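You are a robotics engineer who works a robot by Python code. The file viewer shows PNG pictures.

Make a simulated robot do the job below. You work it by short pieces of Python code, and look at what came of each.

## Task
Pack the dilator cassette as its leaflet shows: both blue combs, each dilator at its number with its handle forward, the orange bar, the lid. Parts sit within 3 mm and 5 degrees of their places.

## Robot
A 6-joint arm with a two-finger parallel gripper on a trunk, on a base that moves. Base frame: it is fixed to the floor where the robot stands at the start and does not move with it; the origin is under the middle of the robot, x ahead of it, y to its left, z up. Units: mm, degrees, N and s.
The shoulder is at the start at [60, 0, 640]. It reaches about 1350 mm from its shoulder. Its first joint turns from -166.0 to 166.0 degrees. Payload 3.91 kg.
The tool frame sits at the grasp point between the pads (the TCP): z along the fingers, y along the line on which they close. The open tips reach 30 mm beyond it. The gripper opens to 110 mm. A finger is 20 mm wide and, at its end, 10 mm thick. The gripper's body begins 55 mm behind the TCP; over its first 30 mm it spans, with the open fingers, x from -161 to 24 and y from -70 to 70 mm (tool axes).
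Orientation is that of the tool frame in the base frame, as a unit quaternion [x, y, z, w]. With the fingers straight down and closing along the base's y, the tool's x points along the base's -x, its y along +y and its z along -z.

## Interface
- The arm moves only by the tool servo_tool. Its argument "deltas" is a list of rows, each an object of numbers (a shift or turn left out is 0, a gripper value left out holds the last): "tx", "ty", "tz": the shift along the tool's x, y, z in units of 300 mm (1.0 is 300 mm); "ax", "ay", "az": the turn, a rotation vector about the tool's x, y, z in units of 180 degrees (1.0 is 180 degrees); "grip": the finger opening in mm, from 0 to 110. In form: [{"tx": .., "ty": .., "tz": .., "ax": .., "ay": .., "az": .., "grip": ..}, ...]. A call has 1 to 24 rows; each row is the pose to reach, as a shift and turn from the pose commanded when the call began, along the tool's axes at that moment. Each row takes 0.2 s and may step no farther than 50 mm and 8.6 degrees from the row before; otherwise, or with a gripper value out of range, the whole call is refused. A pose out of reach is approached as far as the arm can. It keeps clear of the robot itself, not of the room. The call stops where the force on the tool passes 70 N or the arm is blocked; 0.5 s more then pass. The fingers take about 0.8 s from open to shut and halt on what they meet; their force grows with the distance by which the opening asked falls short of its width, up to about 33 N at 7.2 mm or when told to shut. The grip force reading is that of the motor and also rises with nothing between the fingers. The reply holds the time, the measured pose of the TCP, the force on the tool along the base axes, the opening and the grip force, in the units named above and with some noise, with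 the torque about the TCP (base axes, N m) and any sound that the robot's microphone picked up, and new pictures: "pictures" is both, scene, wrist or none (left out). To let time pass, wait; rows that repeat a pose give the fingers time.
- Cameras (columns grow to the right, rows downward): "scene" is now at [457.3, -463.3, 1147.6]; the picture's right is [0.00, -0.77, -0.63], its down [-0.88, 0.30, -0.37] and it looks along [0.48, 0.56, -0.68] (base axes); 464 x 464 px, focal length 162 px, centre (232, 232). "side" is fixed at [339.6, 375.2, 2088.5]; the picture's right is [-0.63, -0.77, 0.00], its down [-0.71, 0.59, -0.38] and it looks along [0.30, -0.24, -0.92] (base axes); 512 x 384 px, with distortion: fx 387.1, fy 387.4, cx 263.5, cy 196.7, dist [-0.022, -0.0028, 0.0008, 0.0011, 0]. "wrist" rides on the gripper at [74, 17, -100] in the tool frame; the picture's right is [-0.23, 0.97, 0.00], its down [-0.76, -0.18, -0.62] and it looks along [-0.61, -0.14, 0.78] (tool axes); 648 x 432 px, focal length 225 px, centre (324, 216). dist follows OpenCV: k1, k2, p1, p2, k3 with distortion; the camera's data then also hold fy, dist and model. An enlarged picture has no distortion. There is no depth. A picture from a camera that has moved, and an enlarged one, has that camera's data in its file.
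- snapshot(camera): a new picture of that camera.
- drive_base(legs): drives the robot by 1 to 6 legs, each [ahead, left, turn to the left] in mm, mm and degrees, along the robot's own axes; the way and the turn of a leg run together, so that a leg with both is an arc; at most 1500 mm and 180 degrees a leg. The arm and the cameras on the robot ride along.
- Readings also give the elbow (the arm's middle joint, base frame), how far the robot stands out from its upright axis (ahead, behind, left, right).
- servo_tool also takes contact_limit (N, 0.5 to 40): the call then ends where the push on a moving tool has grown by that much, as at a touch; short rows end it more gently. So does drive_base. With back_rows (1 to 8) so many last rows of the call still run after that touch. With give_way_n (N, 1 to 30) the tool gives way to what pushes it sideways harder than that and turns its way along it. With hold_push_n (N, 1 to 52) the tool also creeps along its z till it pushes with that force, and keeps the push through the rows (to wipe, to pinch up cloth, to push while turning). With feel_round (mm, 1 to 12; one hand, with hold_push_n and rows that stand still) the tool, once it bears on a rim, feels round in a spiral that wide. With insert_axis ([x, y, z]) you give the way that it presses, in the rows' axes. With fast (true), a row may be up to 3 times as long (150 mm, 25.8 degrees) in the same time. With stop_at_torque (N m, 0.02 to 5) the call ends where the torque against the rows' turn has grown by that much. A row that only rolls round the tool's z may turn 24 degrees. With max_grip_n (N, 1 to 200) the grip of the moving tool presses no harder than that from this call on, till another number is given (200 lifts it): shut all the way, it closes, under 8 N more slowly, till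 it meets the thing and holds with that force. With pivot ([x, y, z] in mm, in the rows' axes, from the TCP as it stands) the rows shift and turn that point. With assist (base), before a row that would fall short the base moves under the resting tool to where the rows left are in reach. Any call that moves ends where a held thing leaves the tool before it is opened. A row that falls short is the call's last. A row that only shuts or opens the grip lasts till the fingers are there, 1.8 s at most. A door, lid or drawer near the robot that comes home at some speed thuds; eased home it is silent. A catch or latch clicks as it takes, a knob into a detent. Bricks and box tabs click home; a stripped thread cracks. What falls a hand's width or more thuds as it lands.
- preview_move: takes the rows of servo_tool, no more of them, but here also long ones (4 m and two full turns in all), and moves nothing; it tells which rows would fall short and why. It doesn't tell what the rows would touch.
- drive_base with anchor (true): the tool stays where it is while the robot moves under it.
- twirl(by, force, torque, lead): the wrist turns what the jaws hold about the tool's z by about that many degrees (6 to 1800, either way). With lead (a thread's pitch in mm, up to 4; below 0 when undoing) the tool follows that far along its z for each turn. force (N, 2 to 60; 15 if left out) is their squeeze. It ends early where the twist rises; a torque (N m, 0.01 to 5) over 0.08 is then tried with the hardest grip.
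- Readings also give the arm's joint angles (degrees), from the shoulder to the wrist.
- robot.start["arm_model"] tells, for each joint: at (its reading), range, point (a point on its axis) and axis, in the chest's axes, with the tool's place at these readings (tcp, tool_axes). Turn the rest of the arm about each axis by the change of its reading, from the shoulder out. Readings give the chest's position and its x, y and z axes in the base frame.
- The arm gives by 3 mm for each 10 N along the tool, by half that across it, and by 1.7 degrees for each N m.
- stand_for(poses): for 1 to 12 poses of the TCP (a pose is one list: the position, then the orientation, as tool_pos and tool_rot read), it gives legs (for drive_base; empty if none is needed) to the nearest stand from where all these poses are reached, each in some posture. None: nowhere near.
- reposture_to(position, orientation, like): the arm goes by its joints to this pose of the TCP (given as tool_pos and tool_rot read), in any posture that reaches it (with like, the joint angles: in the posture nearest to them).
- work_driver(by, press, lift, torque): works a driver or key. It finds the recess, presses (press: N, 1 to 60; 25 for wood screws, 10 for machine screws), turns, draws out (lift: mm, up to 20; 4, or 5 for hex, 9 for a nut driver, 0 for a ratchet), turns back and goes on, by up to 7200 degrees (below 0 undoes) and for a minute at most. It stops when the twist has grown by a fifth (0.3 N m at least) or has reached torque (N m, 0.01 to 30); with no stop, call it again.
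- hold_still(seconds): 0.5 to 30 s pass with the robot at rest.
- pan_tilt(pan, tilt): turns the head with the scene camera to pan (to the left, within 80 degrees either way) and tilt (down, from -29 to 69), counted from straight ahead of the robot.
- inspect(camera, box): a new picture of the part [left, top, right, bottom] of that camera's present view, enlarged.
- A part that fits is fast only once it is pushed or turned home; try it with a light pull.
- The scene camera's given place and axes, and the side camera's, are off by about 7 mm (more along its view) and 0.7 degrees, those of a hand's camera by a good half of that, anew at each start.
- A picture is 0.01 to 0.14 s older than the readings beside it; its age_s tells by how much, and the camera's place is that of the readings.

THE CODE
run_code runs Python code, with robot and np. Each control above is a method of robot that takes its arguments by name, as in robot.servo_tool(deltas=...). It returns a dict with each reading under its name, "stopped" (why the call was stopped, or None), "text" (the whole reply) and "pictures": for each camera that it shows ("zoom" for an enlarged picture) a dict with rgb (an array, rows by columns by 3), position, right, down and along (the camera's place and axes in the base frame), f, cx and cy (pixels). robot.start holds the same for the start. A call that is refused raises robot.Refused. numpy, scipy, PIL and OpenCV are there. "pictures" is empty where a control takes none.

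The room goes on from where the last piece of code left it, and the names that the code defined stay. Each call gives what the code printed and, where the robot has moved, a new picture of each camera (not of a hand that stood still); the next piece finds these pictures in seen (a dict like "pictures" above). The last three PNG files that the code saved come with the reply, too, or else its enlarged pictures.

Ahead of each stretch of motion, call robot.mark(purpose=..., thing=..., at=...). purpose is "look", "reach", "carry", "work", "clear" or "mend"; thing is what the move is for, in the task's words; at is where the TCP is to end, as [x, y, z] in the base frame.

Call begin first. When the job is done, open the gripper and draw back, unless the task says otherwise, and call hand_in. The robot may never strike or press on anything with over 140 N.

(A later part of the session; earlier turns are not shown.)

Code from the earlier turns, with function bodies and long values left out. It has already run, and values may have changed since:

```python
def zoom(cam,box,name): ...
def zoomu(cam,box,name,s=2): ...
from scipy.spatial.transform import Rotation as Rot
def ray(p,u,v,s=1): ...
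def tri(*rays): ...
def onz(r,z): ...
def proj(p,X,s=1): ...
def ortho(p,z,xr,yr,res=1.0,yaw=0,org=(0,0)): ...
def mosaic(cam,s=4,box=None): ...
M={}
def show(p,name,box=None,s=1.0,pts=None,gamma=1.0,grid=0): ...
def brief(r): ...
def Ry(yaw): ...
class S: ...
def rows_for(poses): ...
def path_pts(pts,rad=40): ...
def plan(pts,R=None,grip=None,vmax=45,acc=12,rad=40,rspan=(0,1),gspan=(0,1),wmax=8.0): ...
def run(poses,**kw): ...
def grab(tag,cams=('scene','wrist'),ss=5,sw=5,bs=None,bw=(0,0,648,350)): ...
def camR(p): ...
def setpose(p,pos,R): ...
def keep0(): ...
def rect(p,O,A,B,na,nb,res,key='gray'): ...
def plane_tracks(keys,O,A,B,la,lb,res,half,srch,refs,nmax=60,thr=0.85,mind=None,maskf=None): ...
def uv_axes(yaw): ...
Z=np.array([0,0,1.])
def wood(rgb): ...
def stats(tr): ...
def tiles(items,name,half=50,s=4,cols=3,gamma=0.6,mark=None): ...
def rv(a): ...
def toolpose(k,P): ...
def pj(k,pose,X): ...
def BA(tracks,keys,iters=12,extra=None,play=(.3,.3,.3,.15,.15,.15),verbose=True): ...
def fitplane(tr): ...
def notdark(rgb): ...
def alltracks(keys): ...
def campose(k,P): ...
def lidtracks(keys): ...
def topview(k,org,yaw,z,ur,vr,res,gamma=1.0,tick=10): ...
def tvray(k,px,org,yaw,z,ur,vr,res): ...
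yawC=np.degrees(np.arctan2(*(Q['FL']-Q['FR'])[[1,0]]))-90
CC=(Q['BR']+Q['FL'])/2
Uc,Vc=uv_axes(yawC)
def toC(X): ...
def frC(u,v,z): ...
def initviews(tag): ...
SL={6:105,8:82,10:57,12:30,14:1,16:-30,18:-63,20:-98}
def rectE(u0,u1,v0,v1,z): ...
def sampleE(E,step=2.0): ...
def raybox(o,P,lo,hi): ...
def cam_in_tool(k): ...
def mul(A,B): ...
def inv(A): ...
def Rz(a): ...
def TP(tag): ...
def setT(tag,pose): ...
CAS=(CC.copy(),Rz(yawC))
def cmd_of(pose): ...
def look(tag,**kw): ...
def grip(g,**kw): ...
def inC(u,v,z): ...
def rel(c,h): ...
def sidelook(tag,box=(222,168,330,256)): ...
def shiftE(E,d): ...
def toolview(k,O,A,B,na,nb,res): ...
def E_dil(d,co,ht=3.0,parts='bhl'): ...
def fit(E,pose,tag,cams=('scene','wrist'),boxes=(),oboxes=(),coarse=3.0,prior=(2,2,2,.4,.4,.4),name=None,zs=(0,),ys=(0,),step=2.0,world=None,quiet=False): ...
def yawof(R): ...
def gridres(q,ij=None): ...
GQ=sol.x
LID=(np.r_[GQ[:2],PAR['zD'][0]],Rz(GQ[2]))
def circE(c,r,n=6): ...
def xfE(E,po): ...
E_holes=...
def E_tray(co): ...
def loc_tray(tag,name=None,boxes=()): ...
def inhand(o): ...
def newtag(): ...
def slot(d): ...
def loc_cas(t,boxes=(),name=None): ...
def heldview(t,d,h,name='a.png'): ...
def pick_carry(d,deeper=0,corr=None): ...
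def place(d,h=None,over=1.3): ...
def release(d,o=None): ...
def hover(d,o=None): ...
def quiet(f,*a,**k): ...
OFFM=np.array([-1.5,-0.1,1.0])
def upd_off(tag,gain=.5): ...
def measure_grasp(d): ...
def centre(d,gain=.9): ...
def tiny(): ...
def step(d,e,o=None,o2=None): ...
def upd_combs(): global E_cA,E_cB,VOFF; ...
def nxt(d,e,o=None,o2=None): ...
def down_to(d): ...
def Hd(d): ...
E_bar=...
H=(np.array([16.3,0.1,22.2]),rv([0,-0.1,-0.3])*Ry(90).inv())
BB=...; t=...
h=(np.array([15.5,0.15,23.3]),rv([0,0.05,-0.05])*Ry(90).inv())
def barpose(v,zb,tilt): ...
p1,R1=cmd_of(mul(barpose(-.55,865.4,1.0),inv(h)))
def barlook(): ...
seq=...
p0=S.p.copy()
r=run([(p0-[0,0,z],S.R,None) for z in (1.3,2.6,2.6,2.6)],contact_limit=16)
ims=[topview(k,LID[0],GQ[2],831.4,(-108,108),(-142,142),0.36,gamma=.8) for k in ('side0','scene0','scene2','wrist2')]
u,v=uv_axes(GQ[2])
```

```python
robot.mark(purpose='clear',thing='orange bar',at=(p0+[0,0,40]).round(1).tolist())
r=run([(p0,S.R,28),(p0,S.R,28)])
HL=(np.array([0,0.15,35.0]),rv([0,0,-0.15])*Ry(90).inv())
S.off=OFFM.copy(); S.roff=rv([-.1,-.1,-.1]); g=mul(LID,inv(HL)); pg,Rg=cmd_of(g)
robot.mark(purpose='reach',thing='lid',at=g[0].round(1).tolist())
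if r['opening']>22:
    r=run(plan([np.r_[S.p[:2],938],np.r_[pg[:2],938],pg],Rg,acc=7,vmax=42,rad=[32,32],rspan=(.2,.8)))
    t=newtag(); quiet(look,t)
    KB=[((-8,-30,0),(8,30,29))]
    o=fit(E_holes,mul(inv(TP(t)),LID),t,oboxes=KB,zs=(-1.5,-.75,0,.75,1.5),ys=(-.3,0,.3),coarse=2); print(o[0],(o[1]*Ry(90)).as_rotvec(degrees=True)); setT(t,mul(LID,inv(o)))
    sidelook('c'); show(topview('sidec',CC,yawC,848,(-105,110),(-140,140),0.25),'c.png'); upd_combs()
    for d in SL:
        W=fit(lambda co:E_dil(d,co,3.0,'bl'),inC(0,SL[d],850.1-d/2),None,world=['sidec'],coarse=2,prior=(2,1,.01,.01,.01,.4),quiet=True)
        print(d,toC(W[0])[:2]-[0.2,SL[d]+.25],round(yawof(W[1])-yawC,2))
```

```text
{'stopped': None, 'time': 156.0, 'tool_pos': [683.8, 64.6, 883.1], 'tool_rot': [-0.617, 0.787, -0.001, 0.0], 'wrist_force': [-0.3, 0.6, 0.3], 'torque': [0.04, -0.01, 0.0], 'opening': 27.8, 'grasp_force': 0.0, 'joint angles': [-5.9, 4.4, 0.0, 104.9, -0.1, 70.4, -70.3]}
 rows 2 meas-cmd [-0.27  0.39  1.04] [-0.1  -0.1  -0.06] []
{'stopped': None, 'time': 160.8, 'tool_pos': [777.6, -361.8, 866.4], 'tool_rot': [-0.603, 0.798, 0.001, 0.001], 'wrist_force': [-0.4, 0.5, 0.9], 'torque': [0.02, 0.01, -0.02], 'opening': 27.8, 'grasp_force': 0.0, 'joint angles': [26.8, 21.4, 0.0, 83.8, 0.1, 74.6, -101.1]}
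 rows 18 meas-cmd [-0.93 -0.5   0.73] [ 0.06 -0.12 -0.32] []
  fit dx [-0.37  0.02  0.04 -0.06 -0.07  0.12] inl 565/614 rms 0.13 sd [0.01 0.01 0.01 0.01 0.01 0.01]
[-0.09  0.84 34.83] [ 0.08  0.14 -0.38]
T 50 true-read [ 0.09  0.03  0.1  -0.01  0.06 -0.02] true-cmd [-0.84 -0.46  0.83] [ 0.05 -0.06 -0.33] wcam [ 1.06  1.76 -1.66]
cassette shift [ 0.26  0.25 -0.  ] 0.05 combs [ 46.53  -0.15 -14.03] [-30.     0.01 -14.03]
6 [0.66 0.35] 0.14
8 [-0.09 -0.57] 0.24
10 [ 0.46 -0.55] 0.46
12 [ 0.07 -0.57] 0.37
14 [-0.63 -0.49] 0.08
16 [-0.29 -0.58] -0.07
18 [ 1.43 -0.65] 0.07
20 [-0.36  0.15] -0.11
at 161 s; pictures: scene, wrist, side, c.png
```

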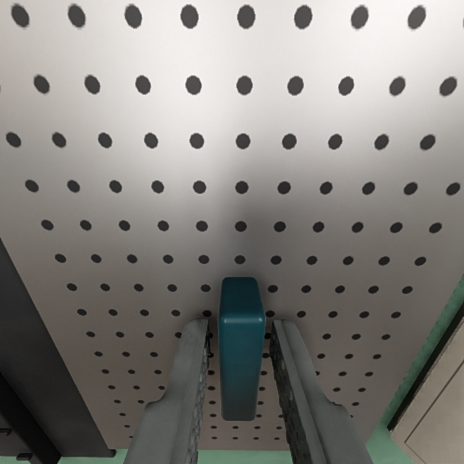

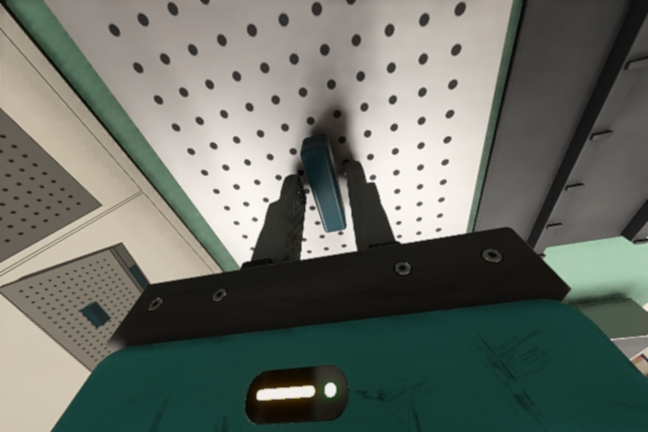

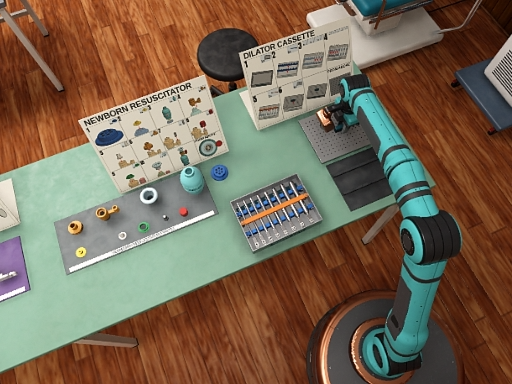

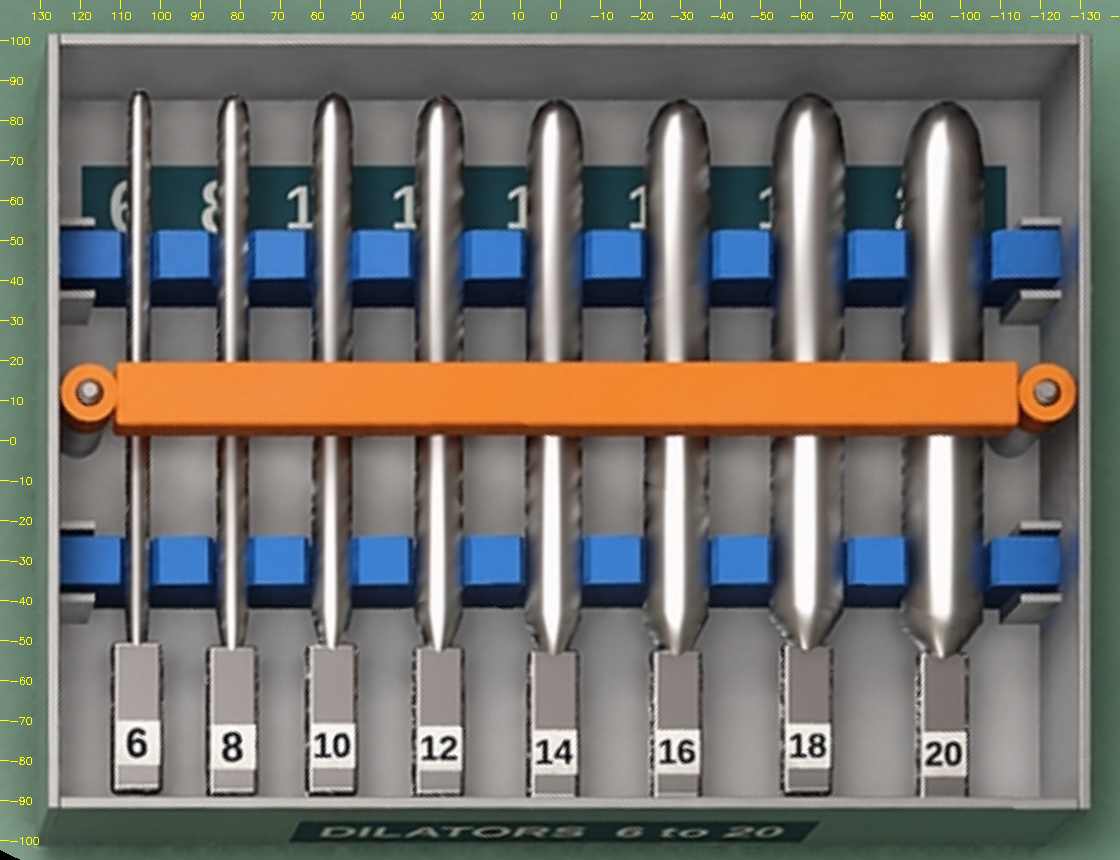

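```python
r=grip(0)
H=(np.array([-0.1,0.15,34.8]),rv([0,0.1,-0.2])*Ry(90).inv())
S.off=np.array([-1.3,0,0.6]); S.roff=rv([-.05,-.1,-.1])
goal=mul(inC(0,0,865.5),inv(H)); ph,Rh=cmd_of(mul(inC(0,0,882),inv(H)))
robot.mark(purpose='carry',thing='lid',at=goal[0].round(1).tolist())
if 10<r['opening']<17:
    r=run(plan([np.r_[S.p[:2],950],np.r_[ph[:2],950],ph],Rh,acc=6,vmax=36,rad=[35,26],rspan=(.25,.8)))
    t=newtag(); quiet(look,t)
    h=fit(E_holes,H,t,oboxes=KB,zs=(-1,-.5,0,.5,1),ys=(-.3,0,.3),coarse=1.4,prior=(2,2,2,1,1,.5)); print(h[0],(h[1]*Ry(90)).as_rotvec(degrees=True))
    rel(mul(inv(TP(t)),CAS),h); W=mul(TP(t),h)
    sidelook('b',(222,168,330,256))
    W2=fit([e for e in E_holes if e[0][1]>20],W,None,world=['sideb'],coarse=2.4,ys=(-.4,-.2,0,.2,.4),prior=(2,2,.01,.01,.01,.5)); rel(CAS,W2)
    show(topview('sideb',CC,yawC,W[0][2],(-112,110),(-142,142),0.3),'a.png')
```

```text
{'stopped': None, 'time': 161.3, 'tool_pos': [778.2, -362.1, 867.0], 'tool_rot': [-0.604, 0.797, 0.001, 0.001], 'wrist_force': [-1.2, 0.5, 0.0], 'torque': [-0.03, -0.03, 0.01], 'opening': 15.7, 'grasp_force': 32.6, 'joint angles': [26.8, 21.3, 0.0, 83.9, 0.1, 74.6, -101.1]}
 rows 1 meas-cmd [-0.33 -0.8   1.33] [ 0.06 -0.12 -0.15] ['mean force: [0.43, -0.76, 0.42]']
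{'stopped': None, 'time': 166.2, 'tool_pos': [673.4, 50.3, 918.3], 'tool_rot': [-0.615, 0.789, -0.001, -0.001], 'wrist_force': [0.2, -0.7, -3.4], 'torque': [0.0, -0.02, -0.01], 'opening': 15.7, 'grasp_force': 32.9, 'joint angles': [-4.7, 2.4, 0.0, 103.3, -0.1, 74.1, -71.2]}
 rows 20 meas-cmd [ 0.57 -0.17  2.1 ] [-0.31 -0.06 -0.23] []
  fit dx [ 0.08 -0.02  0.15 -0.02 -0.1   0.02] inl 585/636 rms 0.13 sd [0.01 0.01 0.01 0.01 0.01 0.01]
[-0.08  0.07 34.65] [ 0.1   0.12 -0.22]
in cassette [  1.01   0.04 882.9 ] [-0.15 -0.11 -0.04]
  fit dx [-0.65 -0.11 -0.   -0.    0.   -0.03] inl 202/248 rms 0.35 sd [0.08 0.05 0.01 0.01 0.01 0.05]
in cassette [  0.36  -0.07 882.89] [-0.15 -0.11 -0.07]
at 166 s; pictures: scene, wrist, side, a.png
```

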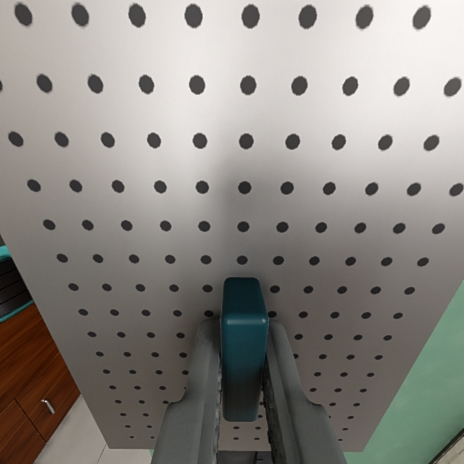

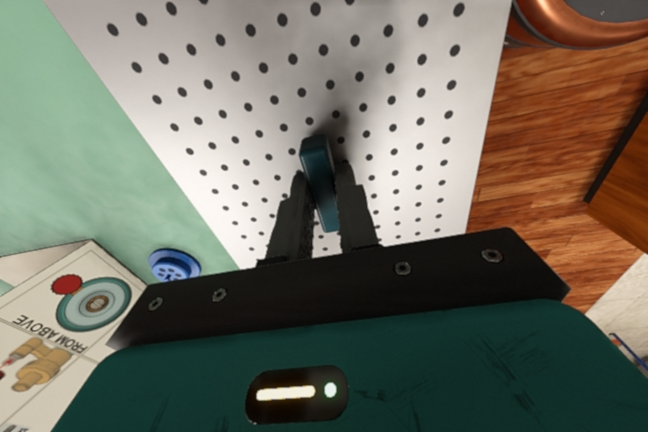

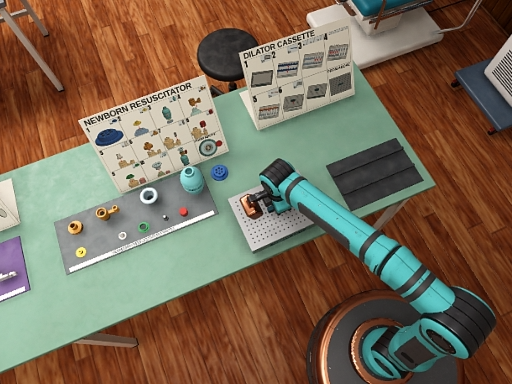

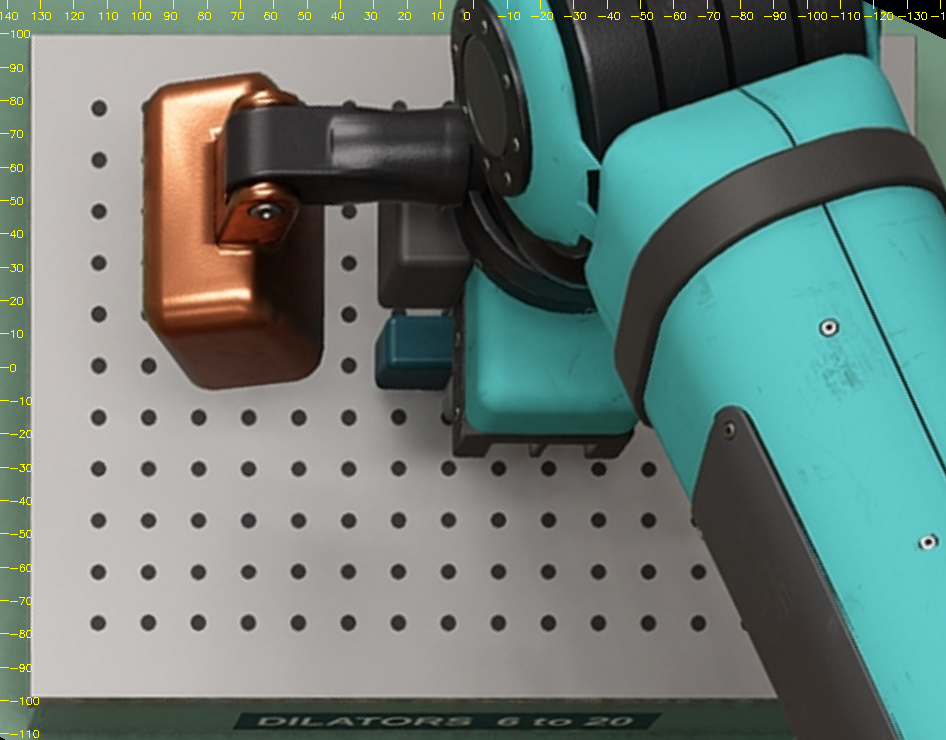

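```python
p0=S.p-0.25*Uc+0.2*Vc; R0=rv([.1,.05,.05])*S.R
r=run([(p0-[0,0,z],R0,None) for z in (2,5,7.5,10,12.5,15,17,18.3,18.3,18.3)],contact_limit=10)
t=newtag(); quiet(look,t,ss=3,sw=3)
h2=fit(E_holes,h,t,oboxes=KB,zs=(-.5,0,.5),coarse=.8,prior=(2,2,2,1,1,.5),quiet=True); print(h2[0],(h2[1]*Ry(90)).as_rotvec(degrees=True))
rel(mul(inv(TP(t)),CAS),h2); W=mul(TP(t),h2); sidelook('b',(222,168,330,256))
W2=fit([e for e in E_holes if e[0][1]>20],W,None,world=['sideb'],coarse=2.4,ys=(-.4,-.2,0,.2,.4),prior=(2,2,.01,.01,.01,.5)); rel(CAS,W2)
show(np.vstack([rect(M[k],frC(-95.5,140,872),-Vc,-Z,1120,230,.25,'rgb')[0] for k in ('sidec','sideb')]),'a.png',gamma=.7);
```

```text
{'stopped': None, 'time': 168.4, 'tool_pos': [672.7, 50.9, 901.3], 'tool_rot': [-0.615, 0.789, 0.0, 0.0], 'wrist_force': [-1.4, -1.1, -0.2], 'torque': [0.18, 0.06, 0.07], 'opening': 15.7, 'grasp_force': 33.1, 'joint angles': [-4.7, 2.8, 0.0, 104.8, 0.0, 72.2, -71.2]}
 rows 10 meas-cmd [0.07 0.18 3.4 ] [-0.25 -0.13 -0.28] ['mean force: [-0.08, -0.46, -0.52]']
[-0.07  0.08 34.66] [ 0.05  0.09 -0.17]
in cassette [  0.44   0.42 865.24] [-0.   -0.01 -0.07]
  fit dx [-0.04 -0.25 -0.   -0.    0.   -0.06] inl 208/248 rms 0.37 sd [0.08 0.05 0.01 0.01 0.01 0.05]
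in cassette [  0.41   0.17 865.24] [-0.   -0.01 -0.12]
at 168 s; pictures: scene, wrist, side, a.png
```

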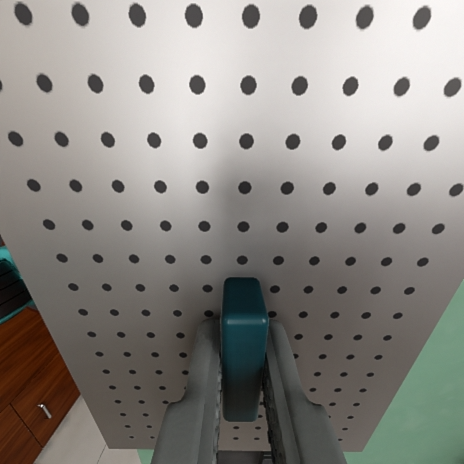

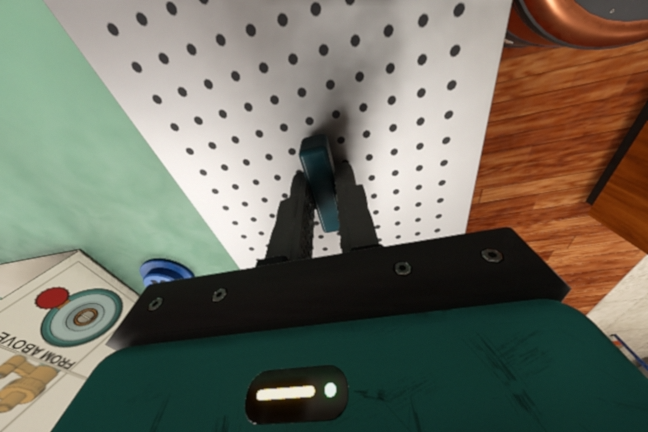

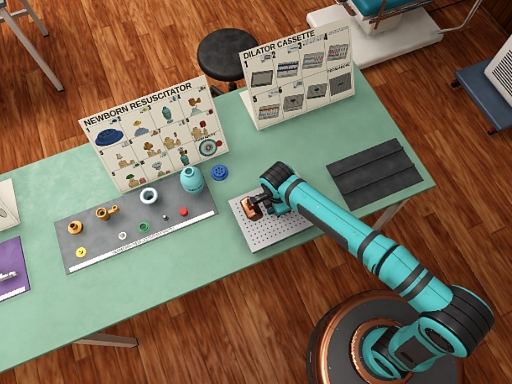

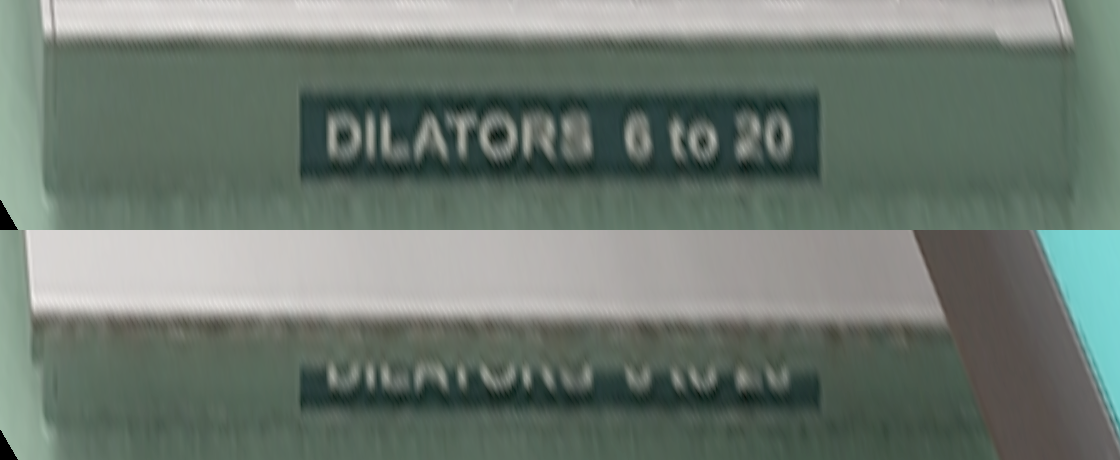

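```python
robot.mark(purpose='work',thing='lid',at=(TP(t)[0]-[0,0,.5]).round(1).tolist())
p1=S.p.copy()
r=run([(p1-[0,0,z],S.R,None) for z in (1.7,3.4,5,5,5)],contact_limit=25)
print(r['text'])
```

```text
{'stopped': None, 'time': 169.6, 'tool_pos': [672.7, 51.0, 901.3], 'tool_rot': [-0.615, 0.788, 0.0, 0.0], 'wrist_force': [-0.8, -2.0, 12.4], 'torque': [0.09, 0.13, 0.09], 'opening': 15.7, 'grasp_force': 33.5, 'joint angles': [-4.8, 2.9, 0.0, 104.8, 0.0, 72.2, -71.2]}
 rows 5 meas-cmd [0.07 0.28 8.4 ] [-0.25 -0.13 -0.21] ['mean force: [0.0, -1.43, 12.03]']
time: 169.6
tool_pos: [672.7, 51.0, 901.3]
tool_rot: [-0.615, 0.788, 0.0, 0.0]
wrist_force: [-0.8, -2.0, 12.4]
mean force: [0.0, -1.43, 12.03]
torque: [0.09, 0.13, 0.09]
opening: 15.7
grasp_force: 33.5
joint angles: [-4.8, 2.9, 0.0, 104.8, 0.0, 72.2, -71.2]
elbow: [135.3, 7.1, 1230.5]
joints allow a turn about the tool's z of: [240.0, -100.0]
robot x, y, heading: [-0.7, -2.0, 0.2]
stands out: [733.0, 305.0, 305.0, 305.0]
chest position: [62.9, -0.3, 639.8]
chest axes: [[1.0, 0.0, -0.0024], [0.0, 1.0, 0.0], [0.0024, 0.0, 1.0]]
head pan, tilt: [0.0, 19.9]
at 170 s; pictures: scene, wrist, side
```

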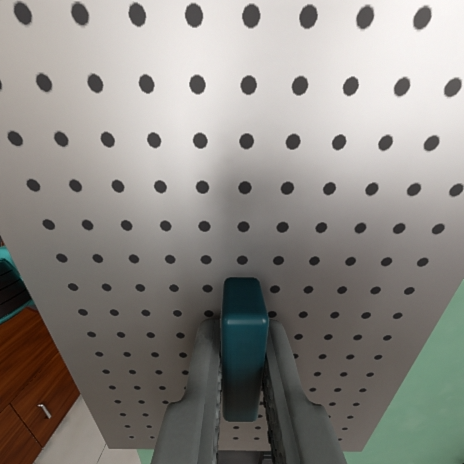

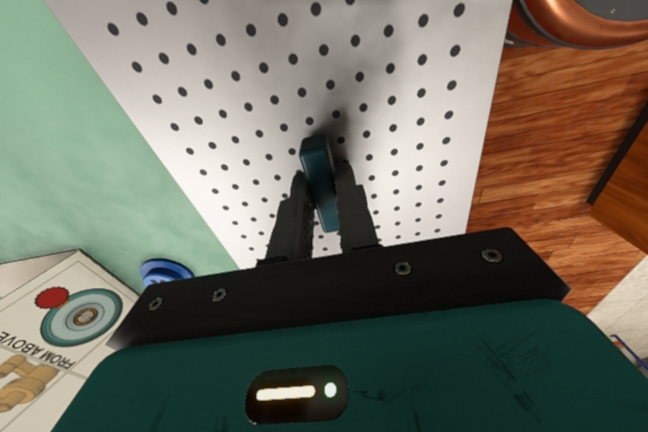

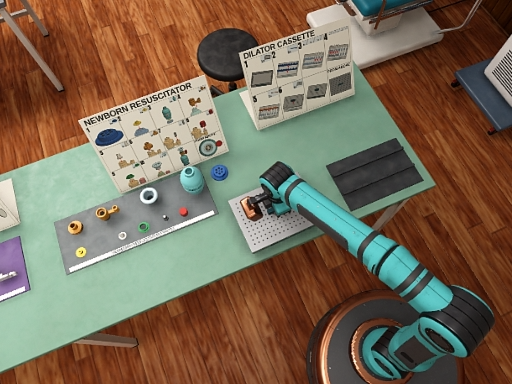

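```python
end=np.array([610,-30,1070.])
robot.mark(purpose='clear',thing='lid',at=end.tolist())
r=run([(p1-[0,0,.5],S.R,None),(p1,S.R,60)])
if r['opening']>25:
    r=run(plan([S.p+[0,0,85],end],None,110,acc=8,vmax=36,rad=40))
    t=newtag(); quiet(look,t); sidelook('e',(40,80,512,345))
    W2=fit(E_holes,inC(0.2,0.2,865.3),None,world=['sidee'],oboxes=KB,coarse=2,ys=(-.2,0,.2),prior=(2,2,.01,.01,.01,.5)); rel(CAS,W2)
    o=fit(E_holes,mul(inv(TP(t)),W2),t,oboxes=KB,zs=(-2,-1,0,1,2),coarse=2,prior=(2,2,3,1,1,.5)); rel(mul(inv(TP(t)),CAS),o)
    show(np.vstack([show(M[k],None,s=.42) for k in ('side0','sidee')]),'a.png')
```

```text
{'stopped': None, 'time': 170.4, 'tool_pos': [672.4, 51.8, 900.2], 'tool_rot': [-0.615, 0.788, 0.0, 0.0], 'wrist_force': [-0.1, 0.1, -0.1], 'torque': [0.02, -0.01, 0.0], 'opening': 60.1, 'grasp_force': 0.0, 'joint angles': [-4.8, 2.9, 0.0, 104.9, 0.0, 72.1, -71.2]}
 rows 2 meas-cmd [-0.23  1.08  2.3 ] [-0.25 -0.13 -0.21] []
{'stopped': None, 'time': 172.9, 'tool_pos': [608.7, -30.6, 1071.3], 'tool_rot': [-0.615, 0.788, 0.0, -0.001], 'wrist_force': [-0.6, -0.3, -0.2], 'torque': [-0.05, 0.01, 0.05], 'opening': 110.0, 'grasp_force': 0.1, 'joint angles': [3.1, -4.5, 0.0, 94.8, 0.0, 89.7, -79.2]}
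 rows 10 meas-cmd [-1.3 -0.6  1.3] [-0.32 -0.04 -0.21] []
  fit dx [ 0.13  0.11 -0.    0.    0.   -0.14] inl 503/544 rms 0.29 sd [0.03 0.03 0.01 0.01 0.01 0.02]
in cassette [  0.33   0.31 865.3 ] [ 0.    0.   -0.14]
  fit dx [ 0.49 -0.17  0.66 -0.01 -0.09  0.01] inl 1088/1088 rms 0.21 sd [0.01 0.02 0.04 0.02 0.03 0.01]
in cassette [  0.82   0.14 865.96] [-0.01 -0.09 -0.13]
at 173 s; pictures: scene, wrist, side, a.png
```

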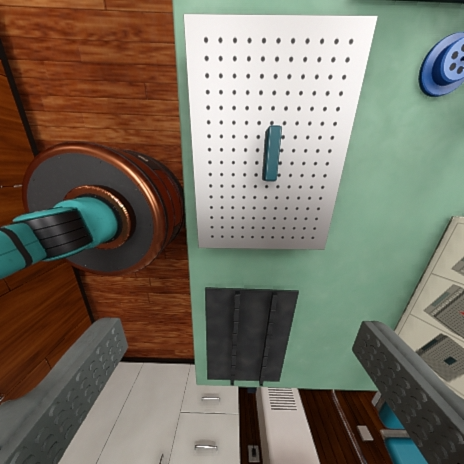

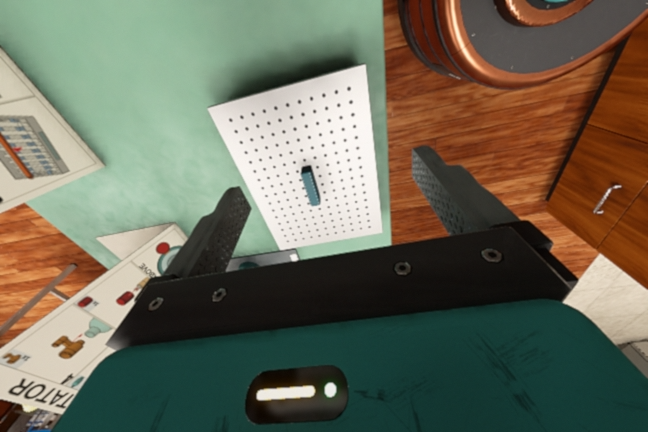

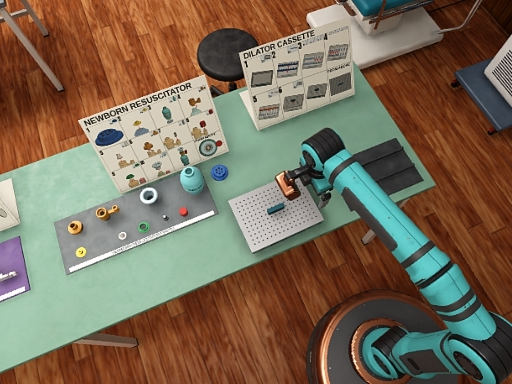

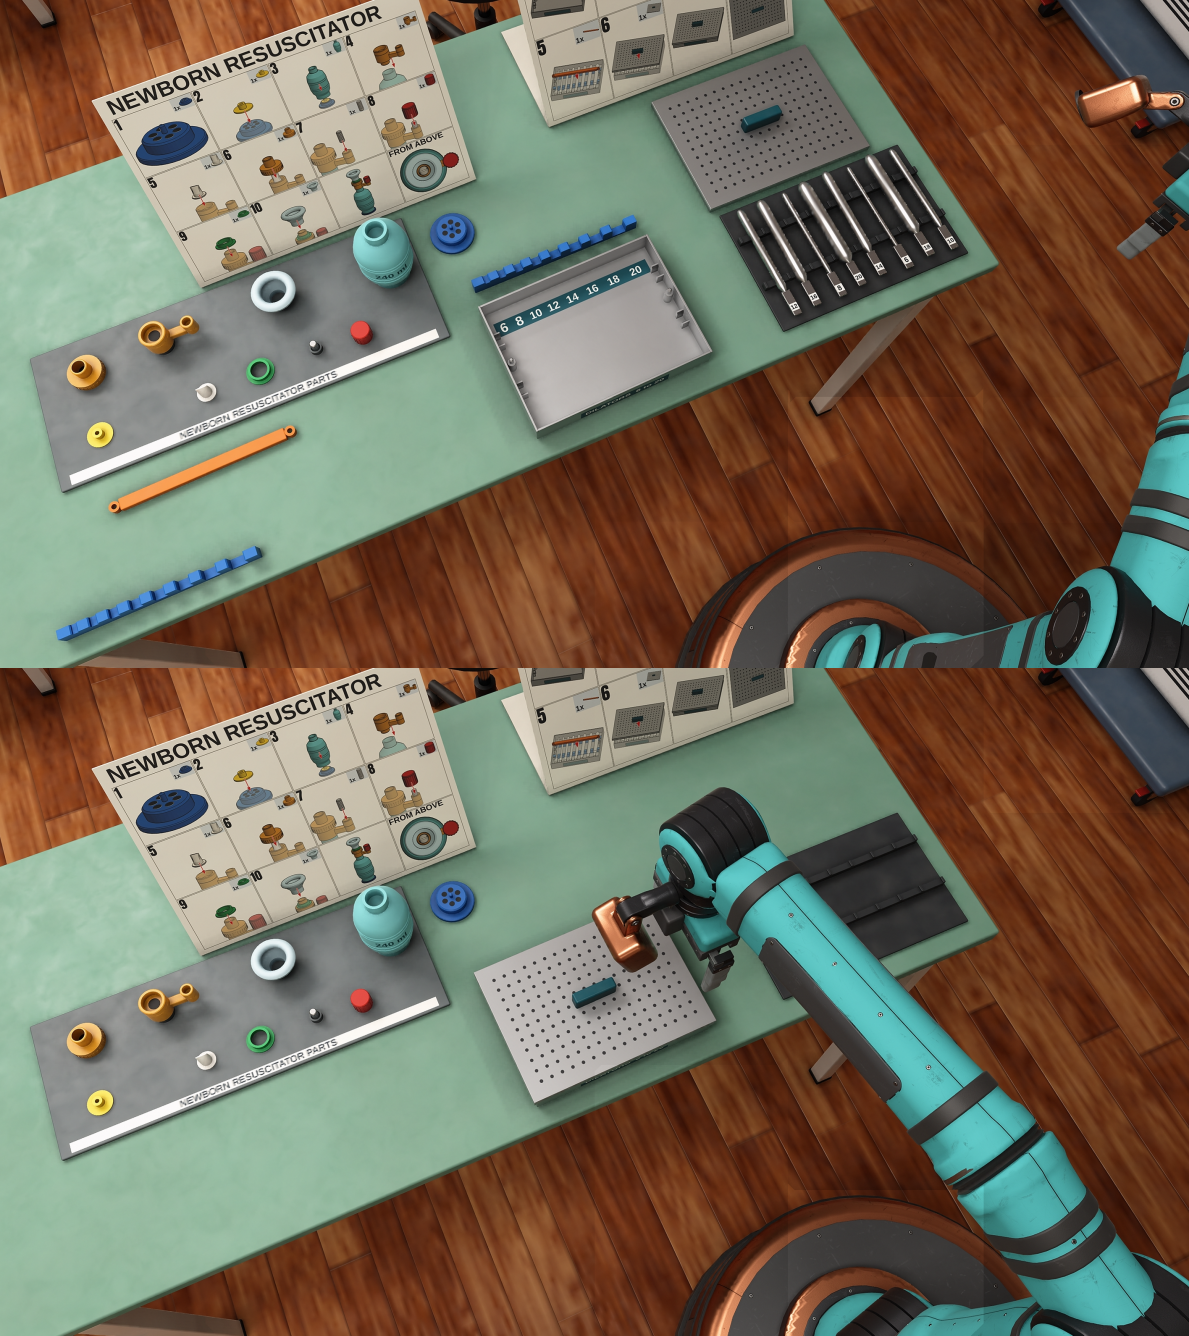

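Request:
hand_in()

```text
Handed in.
```

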